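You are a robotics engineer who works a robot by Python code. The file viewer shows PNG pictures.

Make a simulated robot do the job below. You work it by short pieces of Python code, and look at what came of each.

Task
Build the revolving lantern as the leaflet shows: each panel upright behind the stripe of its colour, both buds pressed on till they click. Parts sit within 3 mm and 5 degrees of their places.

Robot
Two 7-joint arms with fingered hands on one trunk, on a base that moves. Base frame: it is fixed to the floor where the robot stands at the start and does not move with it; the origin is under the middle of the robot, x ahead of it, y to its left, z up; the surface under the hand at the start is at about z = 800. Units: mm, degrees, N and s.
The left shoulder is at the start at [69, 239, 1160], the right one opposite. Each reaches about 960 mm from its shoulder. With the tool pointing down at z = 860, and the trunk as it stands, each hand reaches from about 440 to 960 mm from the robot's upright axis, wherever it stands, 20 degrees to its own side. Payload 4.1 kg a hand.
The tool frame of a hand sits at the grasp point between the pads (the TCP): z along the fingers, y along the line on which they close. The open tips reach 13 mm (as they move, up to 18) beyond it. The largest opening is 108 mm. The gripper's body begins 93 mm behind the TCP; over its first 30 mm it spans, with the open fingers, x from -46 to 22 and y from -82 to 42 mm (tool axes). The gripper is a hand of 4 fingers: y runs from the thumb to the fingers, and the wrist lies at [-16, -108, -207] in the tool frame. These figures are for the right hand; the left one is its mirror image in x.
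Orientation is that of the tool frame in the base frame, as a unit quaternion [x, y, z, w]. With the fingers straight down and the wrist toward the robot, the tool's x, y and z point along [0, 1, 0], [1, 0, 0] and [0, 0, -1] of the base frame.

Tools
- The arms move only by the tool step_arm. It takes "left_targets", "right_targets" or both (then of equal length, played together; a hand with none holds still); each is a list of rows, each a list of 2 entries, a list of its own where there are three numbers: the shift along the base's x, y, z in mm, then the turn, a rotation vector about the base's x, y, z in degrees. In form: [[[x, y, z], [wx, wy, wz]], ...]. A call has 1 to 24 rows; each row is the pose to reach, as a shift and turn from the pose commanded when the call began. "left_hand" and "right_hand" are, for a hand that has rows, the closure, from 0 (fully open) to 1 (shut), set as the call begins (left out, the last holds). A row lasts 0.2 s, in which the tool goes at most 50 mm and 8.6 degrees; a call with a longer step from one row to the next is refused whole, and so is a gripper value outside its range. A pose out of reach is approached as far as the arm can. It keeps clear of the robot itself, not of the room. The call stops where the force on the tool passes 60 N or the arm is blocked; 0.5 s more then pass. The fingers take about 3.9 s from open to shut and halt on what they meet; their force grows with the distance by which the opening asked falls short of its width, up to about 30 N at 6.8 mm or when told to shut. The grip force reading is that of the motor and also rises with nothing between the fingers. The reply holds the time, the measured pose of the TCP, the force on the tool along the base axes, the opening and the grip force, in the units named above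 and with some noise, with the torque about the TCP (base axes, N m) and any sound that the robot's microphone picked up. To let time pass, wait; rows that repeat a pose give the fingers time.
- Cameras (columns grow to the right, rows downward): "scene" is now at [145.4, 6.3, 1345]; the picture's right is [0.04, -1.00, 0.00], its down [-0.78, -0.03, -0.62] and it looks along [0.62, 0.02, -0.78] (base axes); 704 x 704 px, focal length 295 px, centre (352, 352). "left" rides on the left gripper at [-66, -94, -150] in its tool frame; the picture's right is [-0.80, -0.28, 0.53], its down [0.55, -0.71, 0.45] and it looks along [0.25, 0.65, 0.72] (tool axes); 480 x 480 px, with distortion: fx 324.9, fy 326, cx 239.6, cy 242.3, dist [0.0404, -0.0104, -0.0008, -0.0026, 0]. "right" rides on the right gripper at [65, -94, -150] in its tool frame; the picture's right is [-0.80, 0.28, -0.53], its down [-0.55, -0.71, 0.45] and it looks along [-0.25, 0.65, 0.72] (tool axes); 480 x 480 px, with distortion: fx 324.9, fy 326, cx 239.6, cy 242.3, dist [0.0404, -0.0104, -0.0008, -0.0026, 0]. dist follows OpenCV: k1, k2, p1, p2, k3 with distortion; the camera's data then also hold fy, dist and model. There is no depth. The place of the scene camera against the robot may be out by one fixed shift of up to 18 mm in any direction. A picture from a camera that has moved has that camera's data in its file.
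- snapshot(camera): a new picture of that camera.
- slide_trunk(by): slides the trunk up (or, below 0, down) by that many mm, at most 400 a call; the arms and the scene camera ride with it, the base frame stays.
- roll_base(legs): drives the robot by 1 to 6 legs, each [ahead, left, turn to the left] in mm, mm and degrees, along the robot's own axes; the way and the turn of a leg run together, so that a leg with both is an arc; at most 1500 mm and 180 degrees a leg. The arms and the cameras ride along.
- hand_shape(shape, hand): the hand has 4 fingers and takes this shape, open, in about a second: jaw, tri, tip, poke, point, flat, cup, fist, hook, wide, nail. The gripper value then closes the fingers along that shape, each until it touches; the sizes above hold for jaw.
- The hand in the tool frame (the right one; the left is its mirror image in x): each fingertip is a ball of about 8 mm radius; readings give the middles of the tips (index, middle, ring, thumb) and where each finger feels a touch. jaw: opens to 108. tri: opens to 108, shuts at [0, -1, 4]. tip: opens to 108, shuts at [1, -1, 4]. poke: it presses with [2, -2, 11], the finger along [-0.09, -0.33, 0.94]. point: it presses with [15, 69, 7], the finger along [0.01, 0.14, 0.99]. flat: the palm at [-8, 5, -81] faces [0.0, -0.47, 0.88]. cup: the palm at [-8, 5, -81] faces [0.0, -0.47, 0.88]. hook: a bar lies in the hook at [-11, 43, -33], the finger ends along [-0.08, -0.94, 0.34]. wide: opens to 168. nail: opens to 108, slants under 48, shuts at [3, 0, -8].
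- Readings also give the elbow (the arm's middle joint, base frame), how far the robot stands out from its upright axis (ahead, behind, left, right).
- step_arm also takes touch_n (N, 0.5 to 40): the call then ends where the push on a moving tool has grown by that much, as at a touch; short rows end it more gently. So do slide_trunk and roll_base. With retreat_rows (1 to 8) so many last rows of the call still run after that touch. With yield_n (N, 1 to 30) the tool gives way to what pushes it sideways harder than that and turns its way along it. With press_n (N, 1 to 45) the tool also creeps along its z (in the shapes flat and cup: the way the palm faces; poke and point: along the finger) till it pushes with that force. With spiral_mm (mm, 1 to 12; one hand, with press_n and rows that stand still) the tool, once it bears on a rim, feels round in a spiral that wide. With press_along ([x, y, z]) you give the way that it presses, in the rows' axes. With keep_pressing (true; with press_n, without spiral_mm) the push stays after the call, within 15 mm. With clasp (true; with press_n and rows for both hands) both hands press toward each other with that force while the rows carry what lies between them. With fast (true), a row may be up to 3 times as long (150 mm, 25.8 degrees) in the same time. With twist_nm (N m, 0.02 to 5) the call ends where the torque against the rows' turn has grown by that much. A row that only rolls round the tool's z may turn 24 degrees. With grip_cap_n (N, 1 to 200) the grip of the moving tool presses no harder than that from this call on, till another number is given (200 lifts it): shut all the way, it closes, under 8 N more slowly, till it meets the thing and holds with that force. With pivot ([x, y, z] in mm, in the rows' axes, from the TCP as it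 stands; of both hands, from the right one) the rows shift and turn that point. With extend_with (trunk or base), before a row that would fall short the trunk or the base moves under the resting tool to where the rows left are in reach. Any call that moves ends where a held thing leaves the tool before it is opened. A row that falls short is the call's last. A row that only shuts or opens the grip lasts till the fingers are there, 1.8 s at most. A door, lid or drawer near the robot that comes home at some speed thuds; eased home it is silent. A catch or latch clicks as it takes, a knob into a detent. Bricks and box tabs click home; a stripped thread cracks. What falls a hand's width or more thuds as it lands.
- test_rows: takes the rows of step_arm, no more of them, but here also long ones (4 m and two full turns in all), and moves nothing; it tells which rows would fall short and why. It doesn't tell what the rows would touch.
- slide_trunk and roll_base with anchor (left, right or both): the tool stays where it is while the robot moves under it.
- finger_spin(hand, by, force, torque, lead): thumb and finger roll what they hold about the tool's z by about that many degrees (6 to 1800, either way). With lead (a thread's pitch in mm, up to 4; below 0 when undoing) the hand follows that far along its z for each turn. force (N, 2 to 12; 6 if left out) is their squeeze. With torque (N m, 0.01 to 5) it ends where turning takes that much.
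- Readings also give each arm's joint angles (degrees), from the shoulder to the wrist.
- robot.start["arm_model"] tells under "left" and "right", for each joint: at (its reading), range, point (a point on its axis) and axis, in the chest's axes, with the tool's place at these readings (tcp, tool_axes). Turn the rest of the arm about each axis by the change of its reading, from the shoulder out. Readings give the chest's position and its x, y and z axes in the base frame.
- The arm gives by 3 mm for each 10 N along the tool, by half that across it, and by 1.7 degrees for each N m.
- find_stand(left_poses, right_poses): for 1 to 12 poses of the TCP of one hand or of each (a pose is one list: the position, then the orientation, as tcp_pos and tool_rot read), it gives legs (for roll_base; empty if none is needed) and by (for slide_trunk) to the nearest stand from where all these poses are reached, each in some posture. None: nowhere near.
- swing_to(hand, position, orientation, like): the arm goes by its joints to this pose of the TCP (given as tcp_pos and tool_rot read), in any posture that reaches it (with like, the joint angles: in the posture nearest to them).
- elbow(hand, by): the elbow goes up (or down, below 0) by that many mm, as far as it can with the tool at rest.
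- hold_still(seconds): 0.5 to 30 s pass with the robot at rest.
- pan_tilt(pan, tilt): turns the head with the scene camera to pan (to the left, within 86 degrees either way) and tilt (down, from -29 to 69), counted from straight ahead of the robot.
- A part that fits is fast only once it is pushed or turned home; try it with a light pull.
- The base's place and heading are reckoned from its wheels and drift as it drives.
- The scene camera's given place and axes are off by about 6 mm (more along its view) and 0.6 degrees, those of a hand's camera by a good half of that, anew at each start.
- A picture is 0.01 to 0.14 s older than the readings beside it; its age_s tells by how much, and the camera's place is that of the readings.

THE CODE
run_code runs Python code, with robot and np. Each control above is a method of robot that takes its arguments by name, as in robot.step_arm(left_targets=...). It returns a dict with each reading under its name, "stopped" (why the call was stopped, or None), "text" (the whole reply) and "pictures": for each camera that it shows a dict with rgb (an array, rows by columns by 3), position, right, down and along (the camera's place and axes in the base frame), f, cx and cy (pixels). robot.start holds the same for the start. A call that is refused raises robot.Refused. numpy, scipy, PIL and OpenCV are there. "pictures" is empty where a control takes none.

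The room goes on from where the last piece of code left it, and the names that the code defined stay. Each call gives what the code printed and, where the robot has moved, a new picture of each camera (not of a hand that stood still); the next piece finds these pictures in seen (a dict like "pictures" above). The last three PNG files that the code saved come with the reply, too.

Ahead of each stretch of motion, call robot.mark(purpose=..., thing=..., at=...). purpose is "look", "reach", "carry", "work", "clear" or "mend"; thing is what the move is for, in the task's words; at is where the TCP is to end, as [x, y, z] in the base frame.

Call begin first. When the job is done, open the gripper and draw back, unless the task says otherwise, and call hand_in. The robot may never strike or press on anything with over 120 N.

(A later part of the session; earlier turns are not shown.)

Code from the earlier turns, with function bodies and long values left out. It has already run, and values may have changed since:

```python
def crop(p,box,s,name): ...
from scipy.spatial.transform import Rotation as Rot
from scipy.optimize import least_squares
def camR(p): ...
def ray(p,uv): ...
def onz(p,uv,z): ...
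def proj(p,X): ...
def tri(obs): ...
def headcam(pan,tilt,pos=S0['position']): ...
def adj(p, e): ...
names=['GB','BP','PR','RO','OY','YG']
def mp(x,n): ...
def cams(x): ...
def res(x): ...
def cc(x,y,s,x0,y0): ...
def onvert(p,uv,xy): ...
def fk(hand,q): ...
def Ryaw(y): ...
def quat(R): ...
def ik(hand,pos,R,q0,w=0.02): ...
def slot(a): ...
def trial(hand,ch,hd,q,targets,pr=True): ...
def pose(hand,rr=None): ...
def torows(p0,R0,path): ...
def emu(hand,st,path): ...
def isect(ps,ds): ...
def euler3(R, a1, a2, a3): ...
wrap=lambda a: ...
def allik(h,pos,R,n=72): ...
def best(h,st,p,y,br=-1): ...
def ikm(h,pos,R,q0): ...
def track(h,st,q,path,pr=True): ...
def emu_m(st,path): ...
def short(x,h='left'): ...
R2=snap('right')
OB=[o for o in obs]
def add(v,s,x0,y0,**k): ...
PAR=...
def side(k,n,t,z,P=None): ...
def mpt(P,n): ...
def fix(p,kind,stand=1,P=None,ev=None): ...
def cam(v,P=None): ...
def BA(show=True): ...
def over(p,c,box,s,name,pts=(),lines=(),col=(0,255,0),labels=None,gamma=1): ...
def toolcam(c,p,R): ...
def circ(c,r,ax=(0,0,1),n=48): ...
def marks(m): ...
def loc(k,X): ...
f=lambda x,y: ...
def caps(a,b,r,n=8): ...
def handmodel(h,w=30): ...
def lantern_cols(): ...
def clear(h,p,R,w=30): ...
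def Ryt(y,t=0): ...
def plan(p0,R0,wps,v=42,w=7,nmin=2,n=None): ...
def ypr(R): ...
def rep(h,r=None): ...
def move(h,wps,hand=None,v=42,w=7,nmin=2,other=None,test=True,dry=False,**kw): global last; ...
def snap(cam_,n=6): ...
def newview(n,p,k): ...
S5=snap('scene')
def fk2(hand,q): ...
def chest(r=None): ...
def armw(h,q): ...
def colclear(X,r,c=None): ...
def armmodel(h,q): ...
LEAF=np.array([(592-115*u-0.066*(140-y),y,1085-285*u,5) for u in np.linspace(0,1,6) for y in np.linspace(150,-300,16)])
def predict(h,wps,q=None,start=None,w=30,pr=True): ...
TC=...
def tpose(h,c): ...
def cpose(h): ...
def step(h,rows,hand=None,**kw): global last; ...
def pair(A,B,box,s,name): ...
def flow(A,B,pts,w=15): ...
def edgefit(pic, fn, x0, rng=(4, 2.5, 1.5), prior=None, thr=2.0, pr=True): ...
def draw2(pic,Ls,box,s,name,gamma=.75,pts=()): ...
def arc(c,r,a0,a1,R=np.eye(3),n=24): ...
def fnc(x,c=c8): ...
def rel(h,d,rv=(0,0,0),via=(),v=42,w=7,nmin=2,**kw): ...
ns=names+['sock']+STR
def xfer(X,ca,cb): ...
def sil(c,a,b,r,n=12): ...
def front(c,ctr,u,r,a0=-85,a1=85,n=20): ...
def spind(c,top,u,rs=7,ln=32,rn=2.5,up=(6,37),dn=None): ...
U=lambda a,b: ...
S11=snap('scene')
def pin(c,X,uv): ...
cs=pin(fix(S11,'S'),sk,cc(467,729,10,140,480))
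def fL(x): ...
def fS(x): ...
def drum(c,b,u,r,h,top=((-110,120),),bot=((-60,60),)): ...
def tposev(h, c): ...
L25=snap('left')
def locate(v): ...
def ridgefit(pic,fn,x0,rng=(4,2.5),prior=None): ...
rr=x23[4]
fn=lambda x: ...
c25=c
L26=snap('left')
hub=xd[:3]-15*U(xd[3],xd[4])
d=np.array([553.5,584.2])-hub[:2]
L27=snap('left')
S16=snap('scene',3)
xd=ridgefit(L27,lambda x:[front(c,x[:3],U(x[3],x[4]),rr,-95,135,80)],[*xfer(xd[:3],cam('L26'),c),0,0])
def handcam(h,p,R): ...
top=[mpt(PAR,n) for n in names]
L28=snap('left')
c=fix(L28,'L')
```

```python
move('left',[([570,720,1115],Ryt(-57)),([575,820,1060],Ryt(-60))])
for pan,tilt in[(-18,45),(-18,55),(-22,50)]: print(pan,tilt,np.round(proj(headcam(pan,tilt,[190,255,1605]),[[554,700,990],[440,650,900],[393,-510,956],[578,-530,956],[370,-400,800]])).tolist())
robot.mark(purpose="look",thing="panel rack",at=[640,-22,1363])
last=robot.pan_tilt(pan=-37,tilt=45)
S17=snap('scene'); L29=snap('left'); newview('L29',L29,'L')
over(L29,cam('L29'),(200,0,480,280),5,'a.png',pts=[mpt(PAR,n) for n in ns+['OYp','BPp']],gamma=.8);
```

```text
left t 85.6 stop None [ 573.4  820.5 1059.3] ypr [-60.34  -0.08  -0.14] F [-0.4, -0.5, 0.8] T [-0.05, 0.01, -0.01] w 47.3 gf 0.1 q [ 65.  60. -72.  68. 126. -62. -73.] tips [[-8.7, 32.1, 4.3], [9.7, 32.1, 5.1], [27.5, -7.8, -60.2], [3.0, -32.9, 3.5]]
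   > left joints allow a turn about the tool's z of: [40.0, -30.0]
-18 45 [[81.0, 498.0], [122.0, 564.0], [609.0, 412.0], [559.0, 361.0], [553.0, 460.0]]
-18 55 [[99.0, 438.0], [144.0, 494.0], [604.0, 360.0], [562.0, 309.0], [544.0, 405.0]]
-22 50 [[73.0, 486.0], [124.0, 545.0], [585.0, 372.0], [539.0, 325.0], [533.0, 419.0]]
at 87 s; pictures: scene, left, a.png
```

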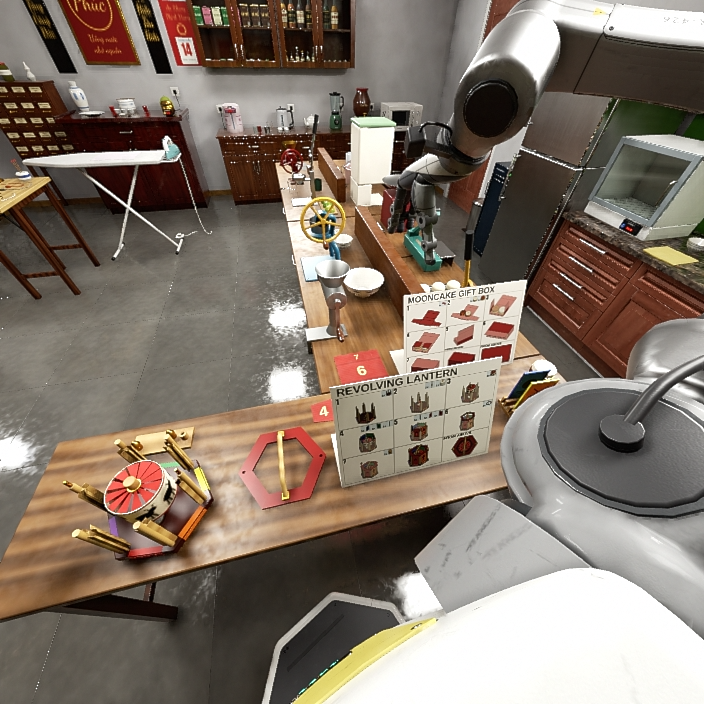

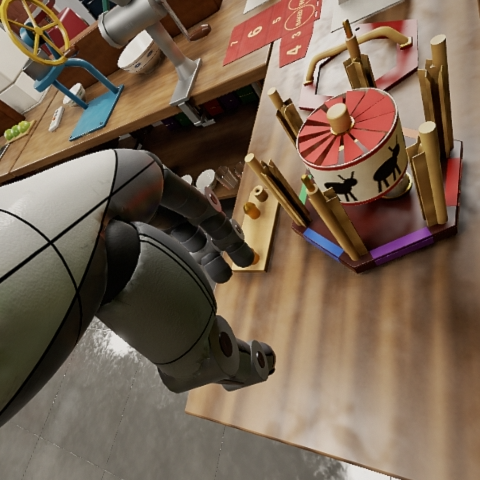

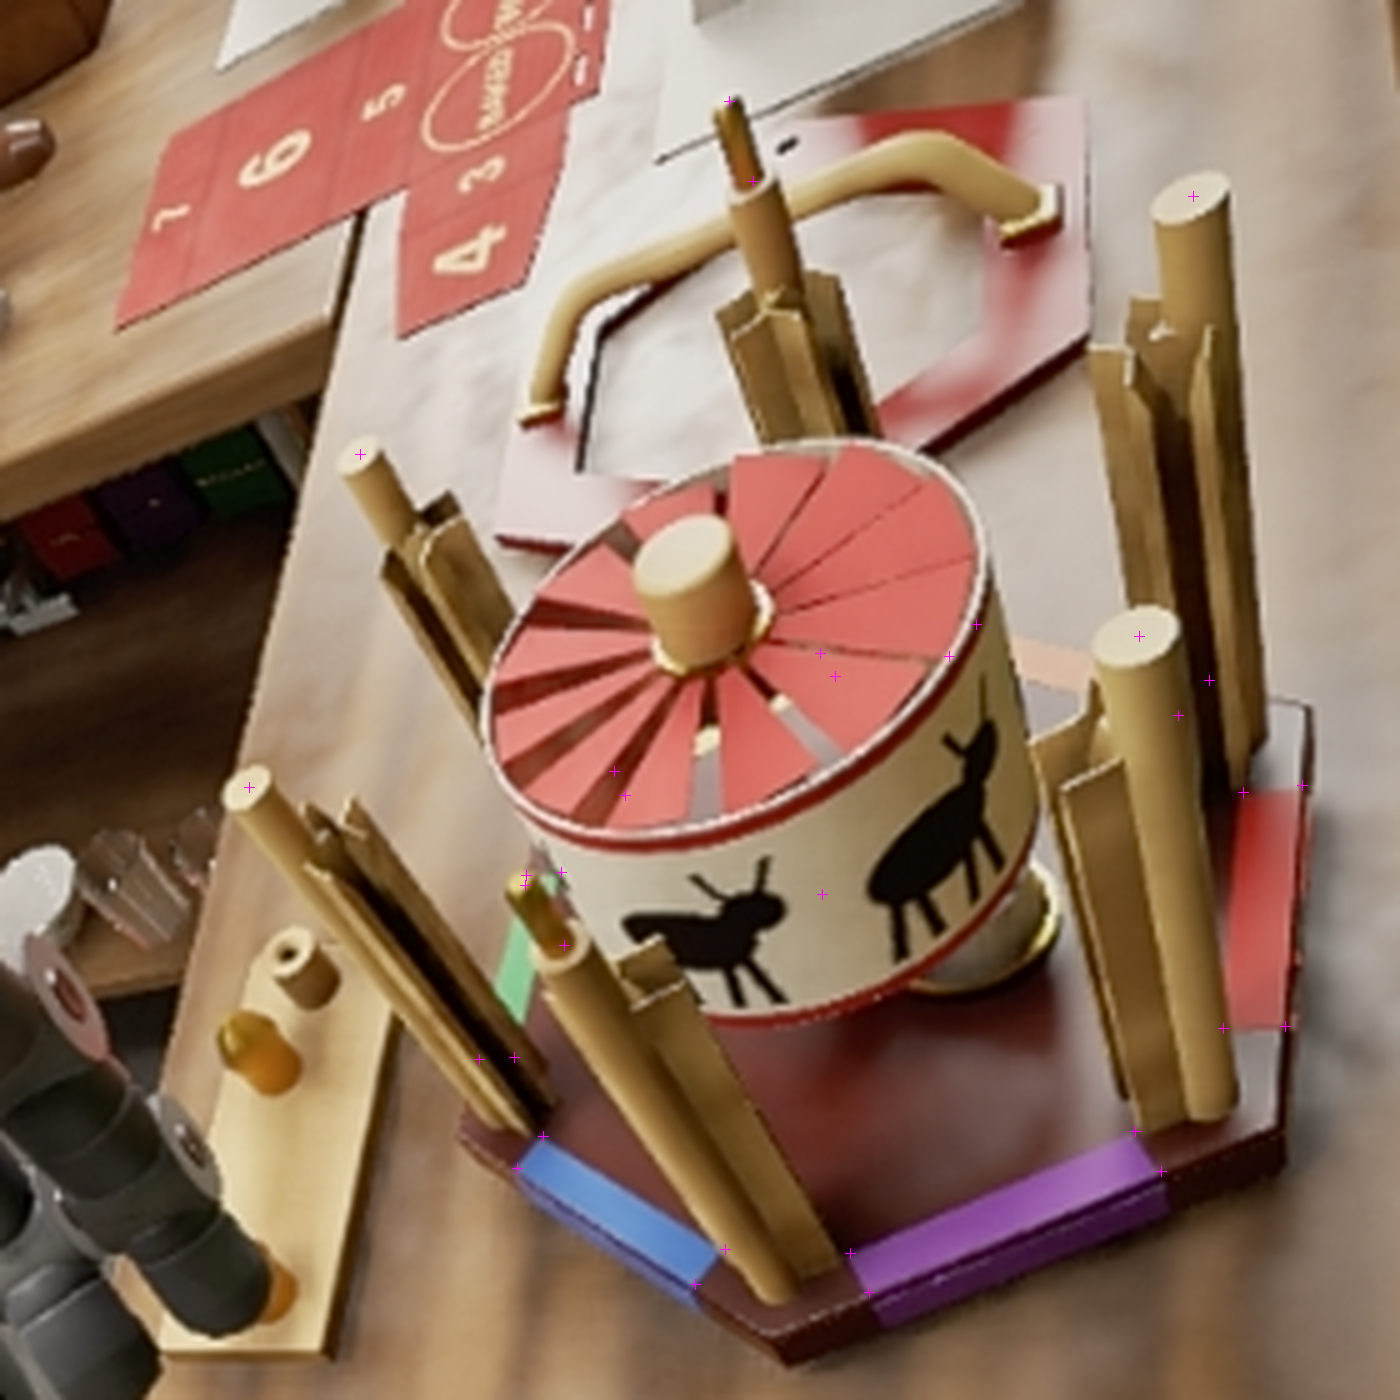

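```python
add('L29',5,200,0,GB=(247,787),YG=(360,456),RO=(1190,198),PR=(1135,636),OY=(752,187),BP=(562,948),BPp=(520,882),sBim=(543,1137),sBom=(516,1167),sBop=(692,1285),sPim=(849,1254),sPom=(866,1294),sPip=(1132,1132),sPop=(1158,1172),sRom=(1281,1027),sRop=(1298,786))
OB.append(('L29','hR',cc(787,146,5,200,0)))
BA(['c','geo','st','eL','eR','ring','od'])
c0=cam('S0'); RK={}
for n,l,r_ in [('orange',(541,505),(850,548)),('purple',(497,404),(792,441)),('green',(453,313),(737,347)),('red',(412,231),(684,261)),('yellow',(376,156),(630,190)),('blue',(346,86),(592,109))]:
    A=onz(c0,cc(*l,5,510,290),959);B=onz(c0,cc(*r_,5,510,290),959); RK[n]=(A+B)/2; print(n,(A+B)/2,np.linalg.norm(A-B).round(1),np.degrees(np.arctan2(-(A-B)[0],(A-B)[1])).round(1))
print('leaflet TR',tri([(c0,(538.5,250)),(fix(S17,'S'),(501.5,358.5)),(fix(S5,'S'),(691,485))]),'TL',tri([(c0,(264.3,231.6)),(fix(S17,'S'),(331,386)),(fix(S5,'S'),(419,464))]))
cch,Rc=chest(); th=PAR['c'][2]
pA=RK['blue']+[-10,0,200]
q,e,m=ikm('right',Rc.T@(pA-cch),Rc.T@Ryaw(-6),np.array([-9,50,0,80,79,-45,4.])); print(q,e,m,armw('right',q)[0][3]); qA=q
SLOT={'blue':('B',60),'green':('G',0),'yellow':('Y',120),'purple':('P',120),'orange':('O',60),'red':('R',0)}
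def outpath(n,rk):
    k,y=SLOT[n]; y+=th; s_=side(k,84,0,0); f=lambda a:Ryaw(-6+(y+6)*a)
    return [([rk[0],rk[1],1110],f(0)),([(rk[0]+680)/2,-340,1235],f(.12)),([700,-100,1255],f(.35)),([700,200,1250],f(.65)),([(s_[0]+670)/2,(s_[1]+300)/2,1215],f(.88)),(s_+[0,0,1160],f(1)),(s_+[0,0,1125],f(1))]
st=(pA,Ryaw(-6))
for n in SLOT:
    print(n); rk=RK[n]; k,y=SLOT[n]; y+=th
    q=predict('right',[(rk+[0,0,60],Ryaw(-6)),(rk+[0,0,-10],Ryaw(-6))],q,st,pr=False); print('  rack',q.round())
    P_=outpath(n,rk); q=predict('right',P_[:3],q,(rk+[0,0,-10],Ryaw(-6)),pr=False); print('  mid',q.round())
    q=predict('right',P_[3:],q,(np.array(P_[2][0]),P_[2][1]),pr=False); print('  over',q.round())
    q=predict('right',[(side(k,84,0,967),Ryaw(y))],q,P_[-1]); B=[(side(k,84,0,1060),Ryaw(y)),([680,250,1150],Ryaw(y*.6)),([680,-280,1150],Ryaw(y*.15))]
    q=predict('right',B,q,(side(k,84,0,967),Ryaw(y)),pr=False); st=(np.array(B[-1][0]),B[-1][1])
```

```text
S0 rms 0.33 [-0.66 -0.18  0.11  0.01  0.02  0.01] []
S1 rms 0.27 [ 0.14  0.13  0.24  0.02 -0.01 -0.01] [('OY', [0.2, 1.0])]
L0 rms 0.45 [ 0.56  0.96  0.29  0.05 -0.06  0.02] [('OY', [1.1, 0.8])]
L1 rms 0.37 [ 0.4  -0.5  -0.1  -0.02 -0.02  0.06] [('OY', [1.2, -0.9])]
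S3 rms 0.29 [ 0.73 -0.06 -0.22 -0.1   0.03 -0.05] []
R2 rms 0.29 [-0.24  0.19 -0.23  0.03  0.02 -0.02] []
L2 rms 0.17 [-0.24  0.34  0.17 -0.04  0.03  0.02] []
L3 rms 0.32 [-0.21 -0.49  0.16  0.02 -0.05  0.03] [('BP', [-0.2, -1.1])]
L4 rms 0.32 [ 0.38 -0.09 -0.17 -0.02 -0.01  0.03] [('budR', [-0.9, 0.8])]
L5 rms 0.25 [-0.25  0.21  0.16 -0.04  0.02  0.09] []
L8 rms 0.26 [ 0.22  0.55 -0.05  0.06 -0.02  0.  ] []
L9 rms 0.17 [-0.81 -0.28 -0.37 -0.03  0.12  0.03] []
L12 rms 0.16 [ 0.5  -0.07  0.02 -0.03  0.08 -0.  ] []
L16 rms 0.15 [ 0.04 -0.83 -0.3   0.04  0.05 -0.06] []
L18 rms 0.14 [ 0.28  0.45 -0.02  0.02 -0.04 -0.02] []
L19 rms 0.16 [-0.7   0.14  0.47 -0.06 -0.02 -0.05] []
L25 rms 0.14 [-0.41 -0.3  -0.05 -0.06 -0.03 -0.05] []
L26 rms 0.13 [-0.26 -0.18 -0.16  0.03 -0.02 -0.05] []
L29 rms 0.23 [ 0.39  0.38 -0.24  0.05  0.01 -0.02] []
c [553.58 584.17  -9.41] +- [0.58 0.59 0.09]
geo [103.12 978.21 848.5  997.62] +- [0.18 2.18 2.23 2.18]
st [ 90.25 102.19  34.   827.42] +- [0.16 0.18 0.07 2.21]
ring [577.43 289.94  -3.57 808.87] +- [0.91 0.97 0.15 2.28]
eL [-0.3   2.56 -4.5  -0.13  0.14  0.05] +- [1.19 1.02 1.71 0.07 0.06 0.08]
eR [-2.67  1.92 -5.73  0.11  0.09 -0.08] +- [1.54 1.44 1.96 0.14 0.14 0.14]
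od [ 1.21  1.52 -0.06] +- [1.24 1.17 0.1 ]
orange [ 393.4  -437.11  959.  ] 84.5 -7.0
purple [ 430.18 -442.47  959.  ] 85.5 -6.3
green [ 466.17 -446.33  959.  ] 86.5 -6.2
red [ 501.95 -449.48  959.  ] 87.1 -5.7
yellow [ 535.76 -450.9   959.  ] 83.7 -8.1
blue [ 574.01 -457.36  959.  ] 86.6 -4.8
leaflet TR (array([ 560.18, -268.38, 1084.45]), [array([-0.7, -0.2]), array([ 0.3, -0.9]), array([0.3, 1.6])]) TL (array([ 592.5 ,  147.31, 1079.42]), [array([ 0.8, -0.3]), array([-1.1,  1.2]), array([ 1. , -0.9])])
[-51.04  66.4   51.17  96.52  79.71 -56.26   1.27] 0.001707497730967102 14.964167083769198 [ 134.37 -337.82 1351.45]
blue
  rack [-33.  58.  25.  81.  72. -41.  -8.]
  mid [-40.  99.  35. 122.  73. -52.  43.]
  over [-69. 207.  55.  76.  76. -24.  82.]
  pred [607. 649. 967.] [-89. 216.  49.  57.  61. -20.  89.] elbow [ 457.  289. 1369.] arm 138 hand 10 leaflet 267
green
  rack [-61.  72.  10.  94.  72.  -7.  14.]
  mid [-113.  106.   98.  124.   58.  -53.   77.]
  over [-95. 205.  94.  73.  52. -90. 114.]
  pred [636. 570. 967.] [-107.  214.   83.   54.   46.  -75.  115.] elbow [ 453.  259. 1291.] arm 143 hand 10 leaflet 210
yellow
  rack [-49.  81. -10.  79.  23.   7.  72.]
  mid [-182.   96.  147.  100.  -27.   23.  128.]
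  over [-259.   33.  237.   85.  -11.   25.  100.]
  pred [583. 506. 967.] [-277.   25.  238.   72.  -12.   21.   91.] elbow [ 580.  146. 1375.] arm 171 hand 8 leaflet 174
purple
  rack [-67.  71.   8.  95.  52.  -0.  33.]
  mid [-195.   84.  147.  111.   25.   15.   83.]
  over [-247.    6.  224.   73.   33.   25.   83.]
  pred [524. 663. 967.] [-267.   -3.  220.   57.   34.   23.   76.] elbow [ 494.  311. 1383.] arm 147 hand 10 leaflet 276
orange
  rack [-149.  119.   45.   95.  111.   50.   13.]
  mid [-134.  103.  116.  121.   69.  -36.   49.]
  over [-112.  187.  102.  114.   34.  -76.   73.]
  pred [500. 519. 967.] [-125.  193.   92.   98.   18.  -62.   75.] elbow [ 491.   94. 1232.] arm 164 hand 8 leaflet 104
red
  rack [-56.  79.  -3.  86.  43.   3.  50.]
  mid [-170.  100.  146.  126.   53.  -44.   84.]
  over [-111.  218.  109.   85.   31. -116.  117.]
  pred [471. 598. 967.] [-121.  222.   95.   69.   25.  -98.  121.] elbow [ 400.  265. 1222.] arm 174 hand 8 leaflet 198
at 87 s; pictures: none, as the robot has not moved
```

```python
def ike(h,p,R,q0,ez):
    cch,Rc=chest()
    def f(q):
        pp,Rq,pts=fk(h,q); return np.r_[Rc@pp+cch-p,Rot.from_matrix(Rc@Rq@R.T).as_rotvec()*300,.05*((Rc@pts[3]+cch)[2]-ez)]
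    return least_squares(f,q0).x
def outpath(n,rk):
    k,y=SLOT[n]; y+=th; s_=side(k,84,0,0); f=lambda a:Ryaw(-6+(y+6)*a)
    return [(np.array([rk[0],rk[1],1105]),f(0)),(np.array([650,-400,1135]),f(.08)),(np.array([745,-150,1150]),f(.3)),(np.array([740,150,1155]),f(.6)),(np.array([(s_[0]+760)/2,(s_[1]+230)/2,1160]),f(.85)),(s_+[0,0,1150],f(1)),(s_+[0,0,1125],f(1))]
for ez in (1180,1250):
  q=ike('right',pA,Ryaw(-6),np.array([-9,50,0,80,79,-45,4.]),ez); print('start',ez,q.round(),armw('right',q)[0][3]); st=(pA,Ryaw(-6))
  for n in SLOT:
    rk=RK[n]; k,y=SLOT[n]; y+=th; P_=outpath(n,rk)
    W=[(rk+[0,0,60],Ryaw(-6)),(rk+[0,0,-10],Ryaw(-6))]+P_+[(side(k,84,0,967),Ryaw(y)),(side(k,84,0,1060),Ryaw(y))]+P_[4:0:-1]; Q=[]
    for w_ in W:
        q=predict('right',[w_],q,st,pr=False); st=w_; Q.append(q)
    Q=np.array(Q); print(n,'min',Q.min(0).round(),'max',Q.max(0).round(),'leaf',int(min(colclear(*armmodel('right',q_),LEAF) for q_ in Q)),'elbow at rack',armw('right',Q[1])[0][3].round(),'slot',armw('right',Q[9])[0][3].round())
```

```text
start 1180 [-11.  49.  65.  95.  52. -95. -16.] [ 247.39 -262.32 1180.  ]
blue min [ -10.  -10.  -45.   60.    9. -103.  -30.] max [ 56.  49.  62. 118.  49. -62.  30.] leaf 65 elbow at rack [ 241. -206. 1118.] slot [ 401.  252. 1152.]
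green min [ -22.  -14.  -43.   55.  -14. -115.  -32.] max [ 56.  49.  71. 116.  56. -77.  85.] leaf 61 elbow at rack [ 152. -183. 1098.] slot [ 382.  269. 1153.]
yellow min [-18.   9. -37.  85.  49. -97. -40.] max [ 50.  52.  63. 111.  64. -72. -10.] leaf 59 elbow at rack [ 195. -207. 1115.] slot [ 450.  126. 1127.]
purple min [-30.  -7. -46.  60.  54. -94. -35.] max [ 62.  54.  72. 112.  63. -66.  -8.] leaf 65 elbow at rack [ 109. -182. 1105.] slot [ 434.  256. 1183.]
orange min [ -36.    4.  -60.   94.    6. -105.  -32.] max [ 43.  55.  73. 122.  66. -74.  43.] leaf 58 elbow at rack [  71. -176. 1112.] slot [ 394.  103. 1082.]
red min [ -31.  -18.  -66.   70.   -6. -127.  -23.] max [ 53.  56.  61. 118.  62. -66. 102.] leaf 69 elbow at rack [ 137. -226. 1136.] slot [ 347.  265. 1130.]
start 1250 [-31.  56.  57.  96.  67. -77.  -5.] [ 169.68 -309.36 1250.  ]
blue min [-28.  -3. -59.  63.  19. -92. -18.] max [ 62.  62.  51. 120.  64. -58.  42.] leaf 69 elbow at rack [ 189. -259. 1168.] slot [ 445.  232. 1175.]
green min [ -44.   -5.  -62.   60.    8. -116.  -19.] max [ 63.  63.  59. 120.  70. -58.  98.] leaf 74 elbow at rack [  84. -243. 1170.] slot [ 438.  245. 1178.]
yellow min [-40.  18. -51.  86.  63. -80. -33.] max [ 57.  72.  51. 112.  75. -53.   1.] leaf 50 elbow at rack [ 139. -272. 1189.] slot [ 497.   96. 1167.]
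purple min [-54.  -2. -59.  62.  66. -77. -30.] max [ 69.  77.  58. 113.  77. -51.   3.] leaf 106 elbow at rack [  42. -252. 1202.] slot [ 467.  244. 1209.]
orange min [-62.  17. -73.  94.  12. -97. -18.] max [ 54.  85.  57. 124.  79. -46.  60.] leaf 63 elbow at rack [   7. -251. 1228.] slot [ 465.   89. 1133.]
red min [ -60.   -8.  -81.   76.   18. -127.   -6.] max [ 65.  92.  48. 122.  79. -36. 119.] leaf 91 elbow at rack [ 103. -309. 1270.] slot [ 420.  265. 1178.]
at 87 s; pictures: none, as the robot has not moved
```

```python
c16=cam('L16'); p,R=tposev('left',c16)
for n,a,b in[('thumb IP',(421,727),(192,545)),('thumb MCP',(293,727),(48,478)),('DIP',(407,452),(445,497)),('PIP',(287,293),(470,393))]:
    X,e=tri([(c16,cc(*a,4.5,160,160)),(cs,cc(*b,10,140,480))]); print(n,R.T@(X-p),e)
ts=toolcam(cs,p,R); print(ts['position'])
L=[np.array([[0,y,-50],[0,y,20]]) for y in range(-50,51,10)]+[np.array([[0,-50,z],[0,50,z]]) for z in range(-50,21,10)]
over(S11,ts,(130,480,215,555),14,'a.png',lines=L)
qA=ike('right',pA,Ryaw(-6),np.array([-9,50,0,80,79,-45,4.]),1220)
robot.mark(purpose="reach",thing="blue panel",at=[574,-457,953])
last=robot.swing_to(hand='right',position=pA.tolist(),orientation=quat(Ryaw(-6)),like=qA.tolist()); rep('right'); print(last['right_elbow'])
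```

```text
thumb IP [ -8.65 -24.   -18.7 ] [array([-0.8, -0.1]), array([-0.1,  0.3])]
thumb MCP [-11.8  -36.54 -53.06] [array([-0.6, -0.1]), array([-0. ,  0.1])]
DIP [-16.91  13.52 -11.74] [array([-0.3, -0.1]), array([-0. ,  0.1])]
PIP [-19.29  22.9  -37.38] [array([ 0.1, -0. ]), array([ 0., -0.])]
[-453.68   84.04 -546.72]
right t 92.3 stop None [ 563.8 -457.2 1158.8] ypr [-6.16  0.08 -0.09] F [0.6, -0.2, -0.7] T [-0.01, 0.0, 0.01] w 108.0 gf 0.1 q [-25.  53.  60.  96.  62. -83.  -8.] tips [[9.5, 61.4, 4.2], [-9.7, 61.9, 3.6], [-28.1, 62.5, 0.0], [-6.8, -61.0, 1.4]]
[188.1, -294.1, 1224.9]
at 92 s; pictures: scene, right, a.png
```

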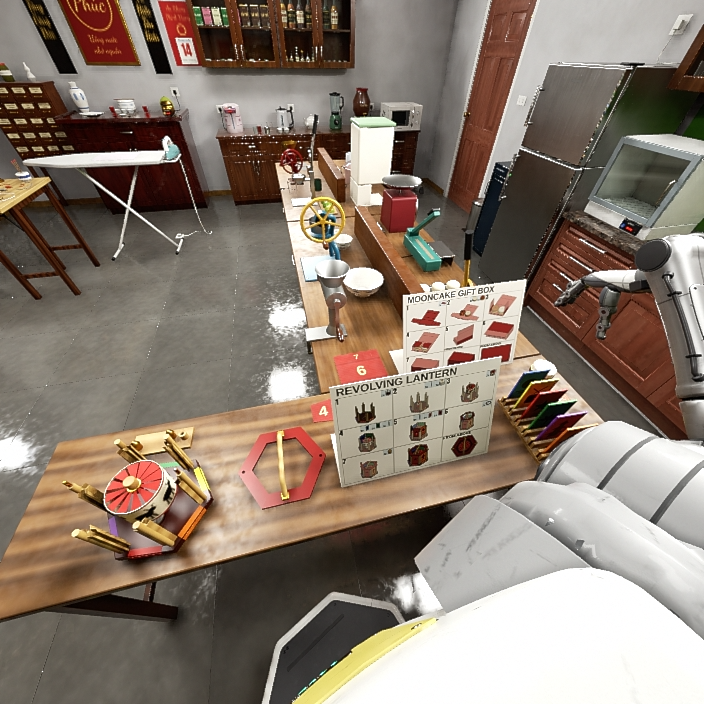

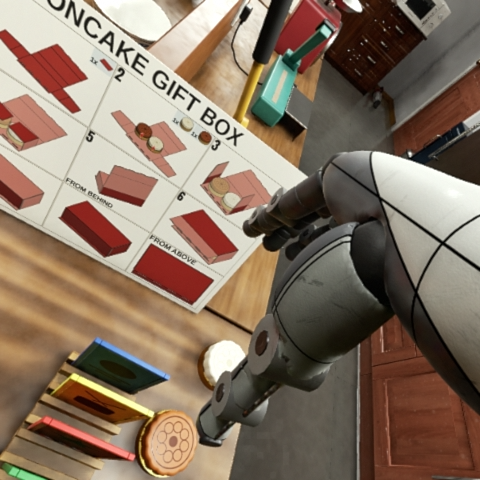

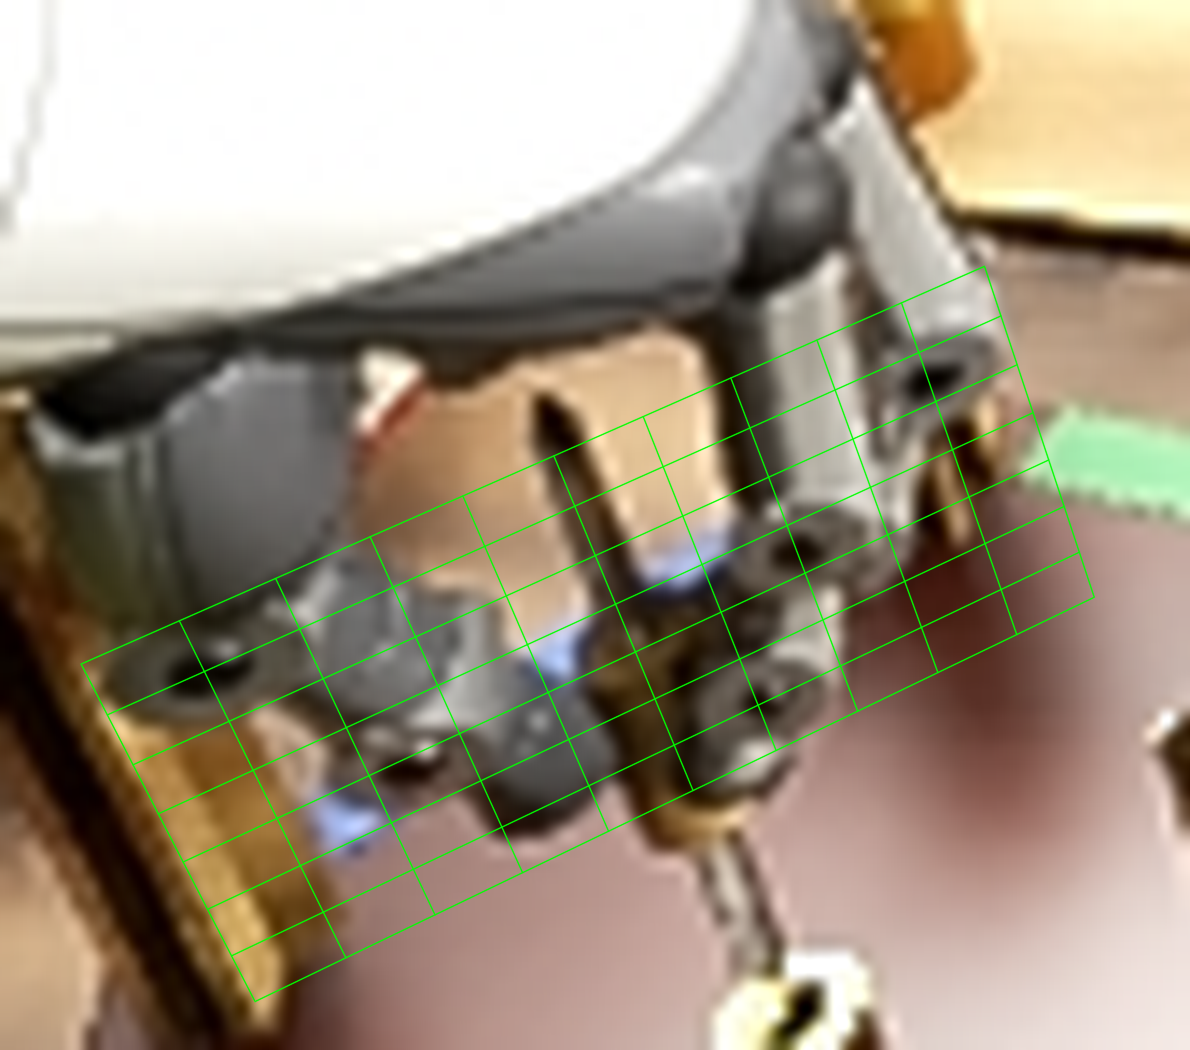

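```python
R3=snap('right'); S18=snap('scene'); newview('R3',R3,'R'); c=cam('R3'); c18=fix(S18,'S')
print('TL',tri([(c0,(430,167)),(c18,(404,294)),(fix(S5,'S'),(519,382))]),'TR',tri([(c18,(527,281)),(c,(310,176))]),'BR',onz(c,(197,313),801),onz(c,(0,205),801))
crop(R3,(0,320,200,480),7,'a.png'); crop(S18,(480,345,610,475),9,'b.png')
```

```text
TL (array([ 867.21, -148.32, 1079.23]), [array([ 0.8, -0. ]), array([-0.9,  1.1]), array([ 0.6, -1.1])]) TR (array([ 816.48, -548.86, 1092.94]), [array([ 0.2, -0.6]), array([-1.1,  0.9])]) BR [ 719.88 -560.56  801.  ] [ 745.   -222.19  801.  ]
at 92 s; pictures: a.png, b.png
```

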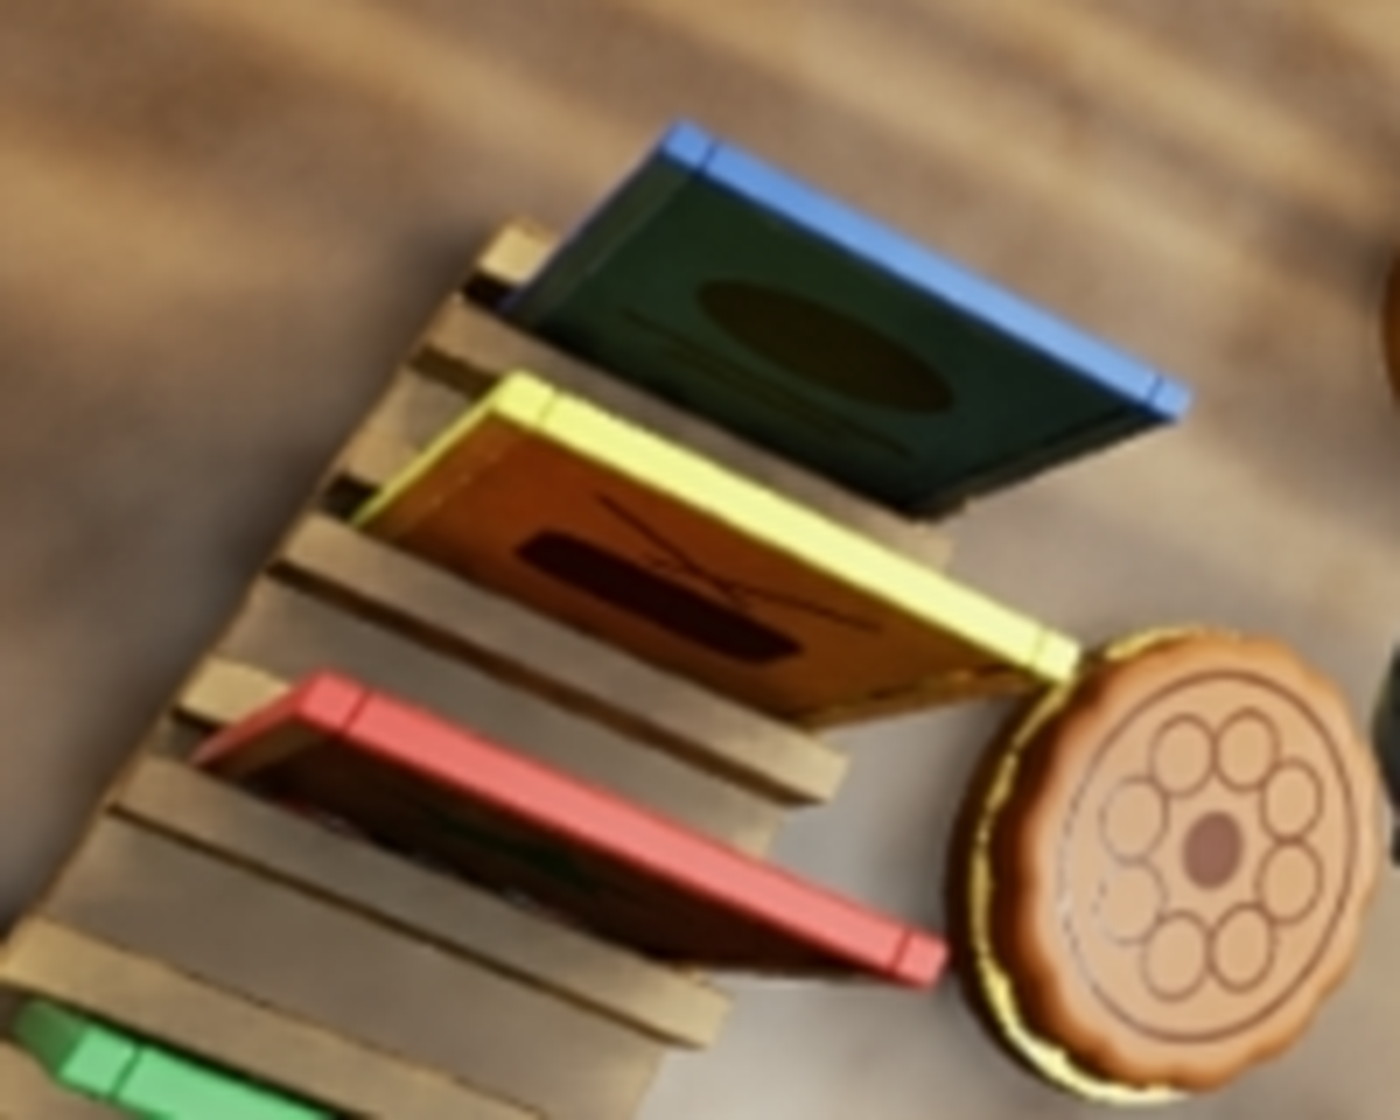

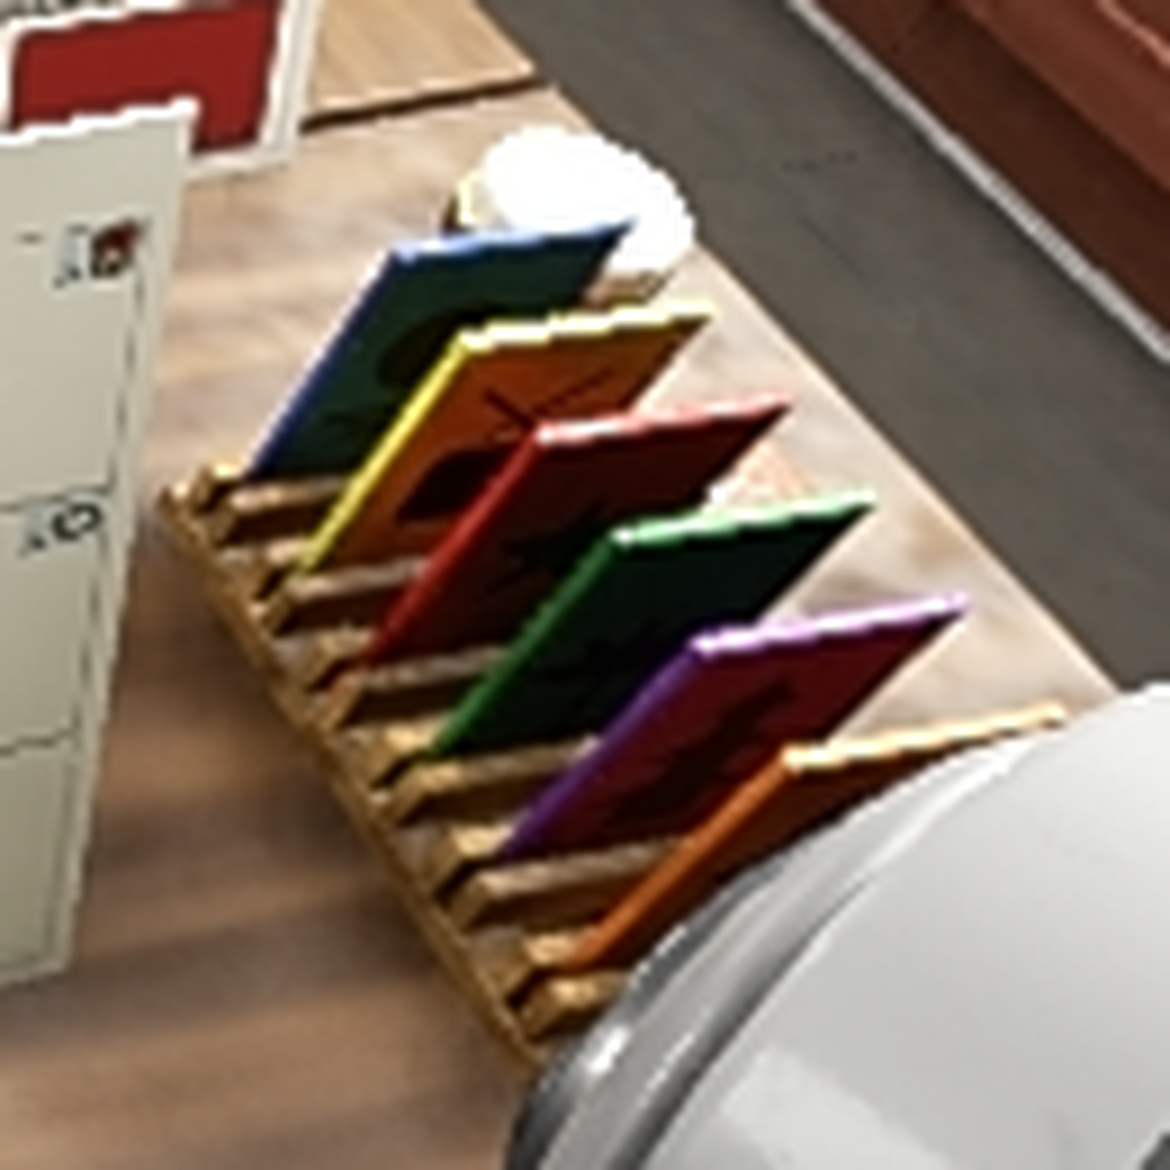

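```python
newview('S18',S18,'S')
add('R3',7,0,320,blueL=(671.5,136),blueR=(1183.5,406.5),yellowL=(504,387),yellowR=(1073,665),redL=(309,695),redR=(939.5,966.5),greenL=(78,1051.5))
add('S18',9,480,345,blueL=(393,258),blueR=(630,226),yellowL=(460,340),yellowR=(713,312),redL=(538,435),redR=(788,402),greenL=(614,539),greenR=(873,499),purpleL=(696,647),purpleR=(968,602),orangeL=(786,760),orangeR=(1064,712))
for n,l,r_ in [('orange',(541,505),(850,548)),('purple',(497,404),(792,441)),('green',(453,313),(737,347)),('red',(412,231),(684,261)),('yellow',(376,156),(630,190)),('blue',(346,86),(592,109))]: add('S0',5,510,290,**{n+'L':l,n+'R':r_})
BA(['eR','od'])
for n in SLOT:
    A,B=PAR['p_'+n+'L'],PAR['p_'+n+'R']; RK[n]=(A+B)/2; print(n,RK[n],np.linalg.norm(A-B).round(1),np.degrees(np.arctan2(-(A-B)[0],(A-B)[1])).round(1),(A-B)[2].round(1))
LEAF=np.r_[LEAF,[(867-115*u-0.066*(-148-y),y,1085-285*u,5) for u in np.linspace(0,1,6) for y in np.linspace(-140,-570,16)]]
b=RK['blue']
move('right',[(b+[-2,0,90],Ryaw(-6.2)),(b+[0,0,32],Ryaw(-6.2))],hand=0.87,v=13)
R4=snap('right'); newview('R4',R4,'R'); c=cam('R4'); p,R=tposev('right',c)
over(R4,c,(60,220,340,480),5,'a.png',pts=[PAR['p_'+n+s_] for n in SLOT for s_ in 'LR']+[p+R@t for t in last['right_fingertips']],gamma=.8);
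```

```text
S0 rms 0.25 [-0.65 -0.21  0.09 -0.01 -0.01  0.03] []
S1 rms 0.27 [ 0.15  0.19  0.23  0.   -0.02 -0.03] [('OY', [0.2, 1.0])]
L0 rms 0.45 [ 0.52  0.94  0.27  0.05 -0.06  0.03] [('OY', [1.1, 0.8])]
L1 rms 0.37 [ 0.36 -0.53 -0.15 -0.01 -0.02  0.06] [('OY', [1.2, -0.9])]
S3 rms 0.29 [ 0.53 -0.08 -0.13 -0.12 -0.   -0.05] []
R2 rms 0.29 [-0.19  0.44 -0.34  0.01  0.02 -0.05] []
L2 rms 0.18 [-0.35  0.38  0.26 -0.05  0.01  0.02] []
L3 rms 0.32 [-0.28 -0.43  0.12  0.02 -0.05  0.03] [('BP', [-0.2, -1.1])]
L4 rms 0.32 [ 0.47 -0.16 -0.17 -0.02 -0.    0.03] [('budR', [-0.9, 0.8])]
L5 rms 0.25 [-0.12  0.16  0.21 -0.04  0.03  0.09] []
L8 rms 0.26 [ 0.24  0.54 -0.05  0.06 -0.02  0.  ] []
L9 rms 0.17 [-0.76 -0.27 -0.32 -0.03  0.12  0.03] []
L12 rms 0.16 [ 0.52 -0.17  0.06 -0.02  0.08 -0.01] []
L16 rms 0.15 [ 0.11 -0.8  -0.31  0.04  0.05 -0.06] []
L18 rms 0.14 [ 0.32  0.46 -0.07  0.02 -0.04 -0.02] []
L19 rms 0.16 [-0.8   0.17  0.56 -0.06 -0.02 -0.05] []
L25 rms 0.14 [-0.38 -0.3  -0.11 -0.06 -0.03 -0.05] []
L26 rms 0.13 [-0.21 -0.17 -0.21  0.03 -0.02 -0.05] []
L29 rms 0.23 [ 0.25  0.48 -0.25  0.05  0.01 -0.02] []
R3 rms 0.08 [-0.06 -0.27  0.1   0.01  0.02  0.05] []
S18 rms 0.33 [ 0.16  0.01 -0.04  0.05  0.08 -0.  ] []
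eR [-2.74  1.62 -5.72  0.09  0.13 -0.01] +- [1.54 1.42 1.95 0.14 0.14 0.13]
od [ 0.91  1.48 -0.06] +- [1.14 1.14 0.09]
blue [ 567.91 -452.92  962.76] 83.6 -6.9 -1.7
green [ 460.3  -440.57  964.09] 83.3 -7.3 -1.6
yellow [ 532.49 -449.5   961.03] 86.0 -6.5 2.4
purple [ 424.31 -435.9   964.84] 81.6 -7.9 -2.8
orange [ 389.62 -433.79  962.51] 84.9 -6.6 0.9
red [ 496.19 -444.89  963.38] 84.2 -6.4 -0.8
right t 95.7 stop None [ 568.7 -452.7  994.6] ypr [-6.16  0.08 -0.09] F [0.0, -0.2, -0.3] T [0.02, -0.01, 0.0] w 14.3 gf 0.0 q [-20.  43.  49.  86.  56. -68. -18.] tips [[7.4, 14.1, 4.2], [-10.3, 13.8, 4.7], [-27.5, 14.6, 0.5], [0.1, -15.0, 3.3]]
   > right joints allow a turn about the tool's z of: [170.0, -70.0]
at 96 s; pictures: scene, right, a.png
```

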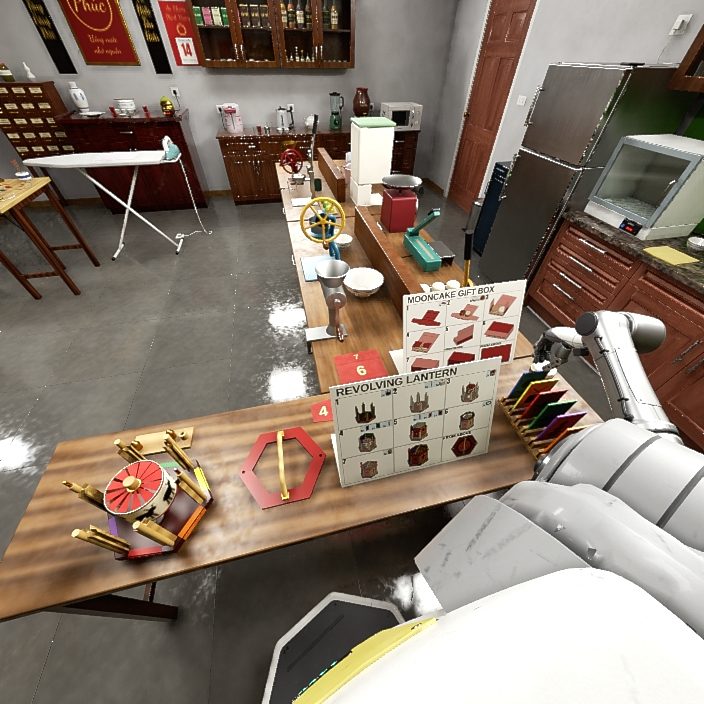

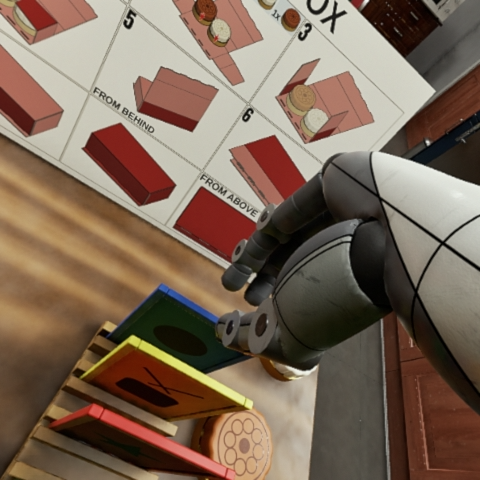

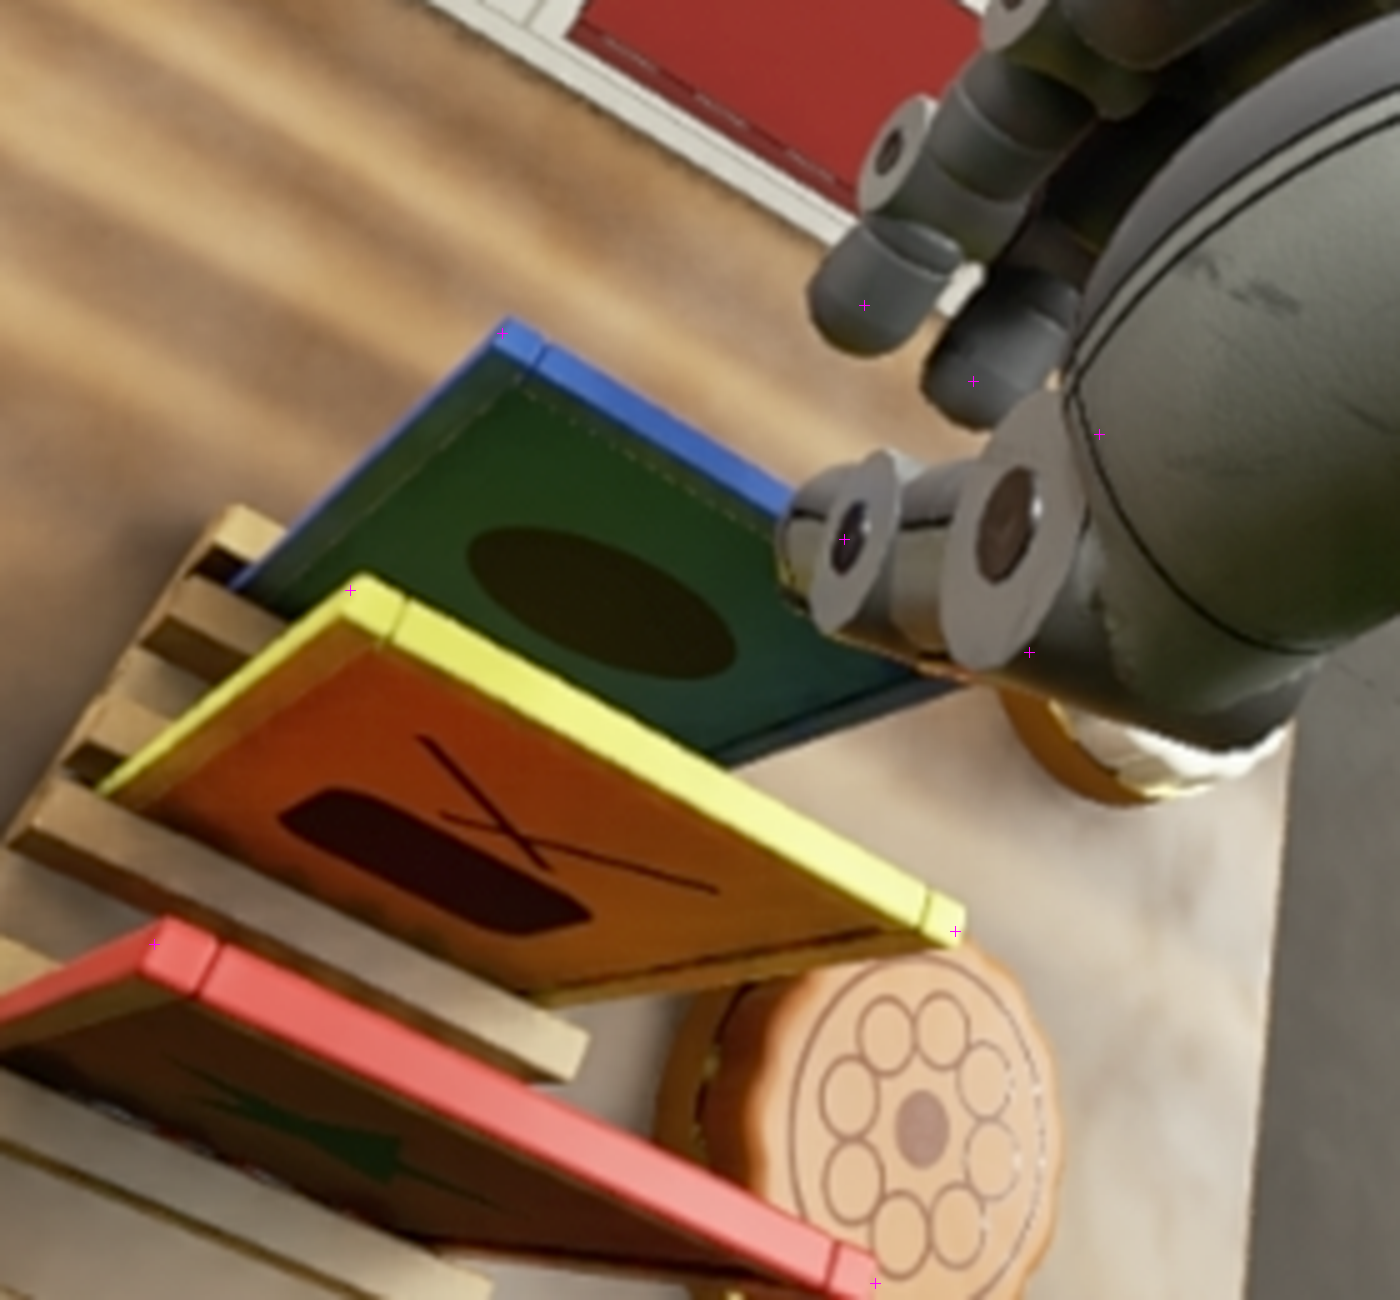

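```python
add('R4',5,60,220,blueL=(500,331),yellowL=(347.5,591),yellowR=(964,929),redL=(154,940.5))
for n in SLOT:
    PAR['k_'+n]=RK[n][:2].copy(); PAR.pop('p_'+n+'L'); PAR.pop('p_'+n+'R')
PAR['pan']=np.array([962.5,84.5,-6.6]); mpt0=mpt
def mpt(P,n):
    if 'k_'+n[:-1] in P:
        z,w,y=P['pan']; a=np.radians(y+90); s=w/2*(1 if n[-1]=='L' else -1); return np.array([*(P['k_'+n[:-1]]+s*np.array([np.cos(a),np.sin(a)])),z])
    return mpt0(P,n)
import io,contextlib
def BAq(show):
    f=io.StringIO()
    with contextlib.redirect_stdout(f): BA(show)
    L=f.getvalue().strip().split('\n'); n=len([l for l in L if ' rms ' in l]); print('\n'.join(L[n-3:]))
BAq(['eR','pan']+['k_'+n for n in SLOT])
c=cam('R4'); p,R=tposev('right',c); zt,W,py=PAR['pan']
f=lambda x,y:onz(c,cc(x,y,5,60,220),zt); print('thick',np.linalg.norm(f(360,570)-f(335,612)),np.linalg.norm(f(168,915)-f(140,966)))
for n in SLOT: RK[n]=np.array([*PAR['k_'+n],zt])
Rg=Ryaw(py); g=RK['blue']+Rg@[4,0.4,7]; d=g-p; rv=np.degrees(Rot.from_matrix(Rg@R.T).as_rotvec()); print(p,ypr(R),d,rv)
rel('right',d,rv,via=[([d[0],d[1],-15],rv)],v=13)
R5=snap('right',3); c=fix(R5,'R'); p,R=tposev('right',c)
over(R5,c,(100,200,340,440),4,'a.png',pts=[mpt(PAR,n+s_) for n in SLOT for s_ in 'LR']+[p+R@t for t in last['right_fingertips']],lines=[np.array([p+R@[38.3,-.4,-7],p+R@[-46,-.4,-7]])],gamma=.8);
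```

```text
R3 rms 0.28 [-0.11 -0.29  0.    0.02 -0.    0.01] []
S18 rms 0.31 [ 0.17  0.05 -0.03  0.06  0.08 -0.  ] []
R4 rms 0.18 [-0.01  0.13  0.14  0.02 -0.03  0.03] []
eR [-2.69  1.89 -5.66  0.13  0.08 -0.02] +- [1.52 1.4  1.95 0.14 0.13 0.13]
k_blue [ 567.43 -452.62] +- [1.5  1.48]
k_green [ 460.63 -441.28] +- [1.35 1.44]
k_yellow [ 531.87 -448.36] +- [1.41 1.46]
k_purple [ 425.25 -437.91] +- [1.39 1.49]
k_orange [ 389.26 -433.07] +- [1.37 1.48]
k_red [ 496.18 -444.77] +- [1.36 1.43]
pan [963.54  84.66  -6.51] +- [2.65 0.4  0.17]
thick 5.0827562458030195 4.478630860548178
[ 568.55 -452.07  993.02] [-6.27  0.01  0.01] [ -0.27   3.37 -36.47] [-0.01 -0.01 -0.24]
right t 97.1 stop None [ 567.6 -449.3  957.7] ypr [-6.16  0.08 -0.09] F [-0.9, 0.7, -0.5] T [0.0, 0.02, 0.03] w 14.3 gf 0.0 q [-19.  41.  47.  83.  55. -64. -20.] tips [[7.4, 14.1, 4.2], [-10.3, 13.8, 4.7], [-27.5, 14.6, 0.5], [0.1, -15.0, 3.3]]
   > right joints allow a turn about the tool's z of: [170.0, -60.0]
at 97 s; pictures: scene, right, a.png
```

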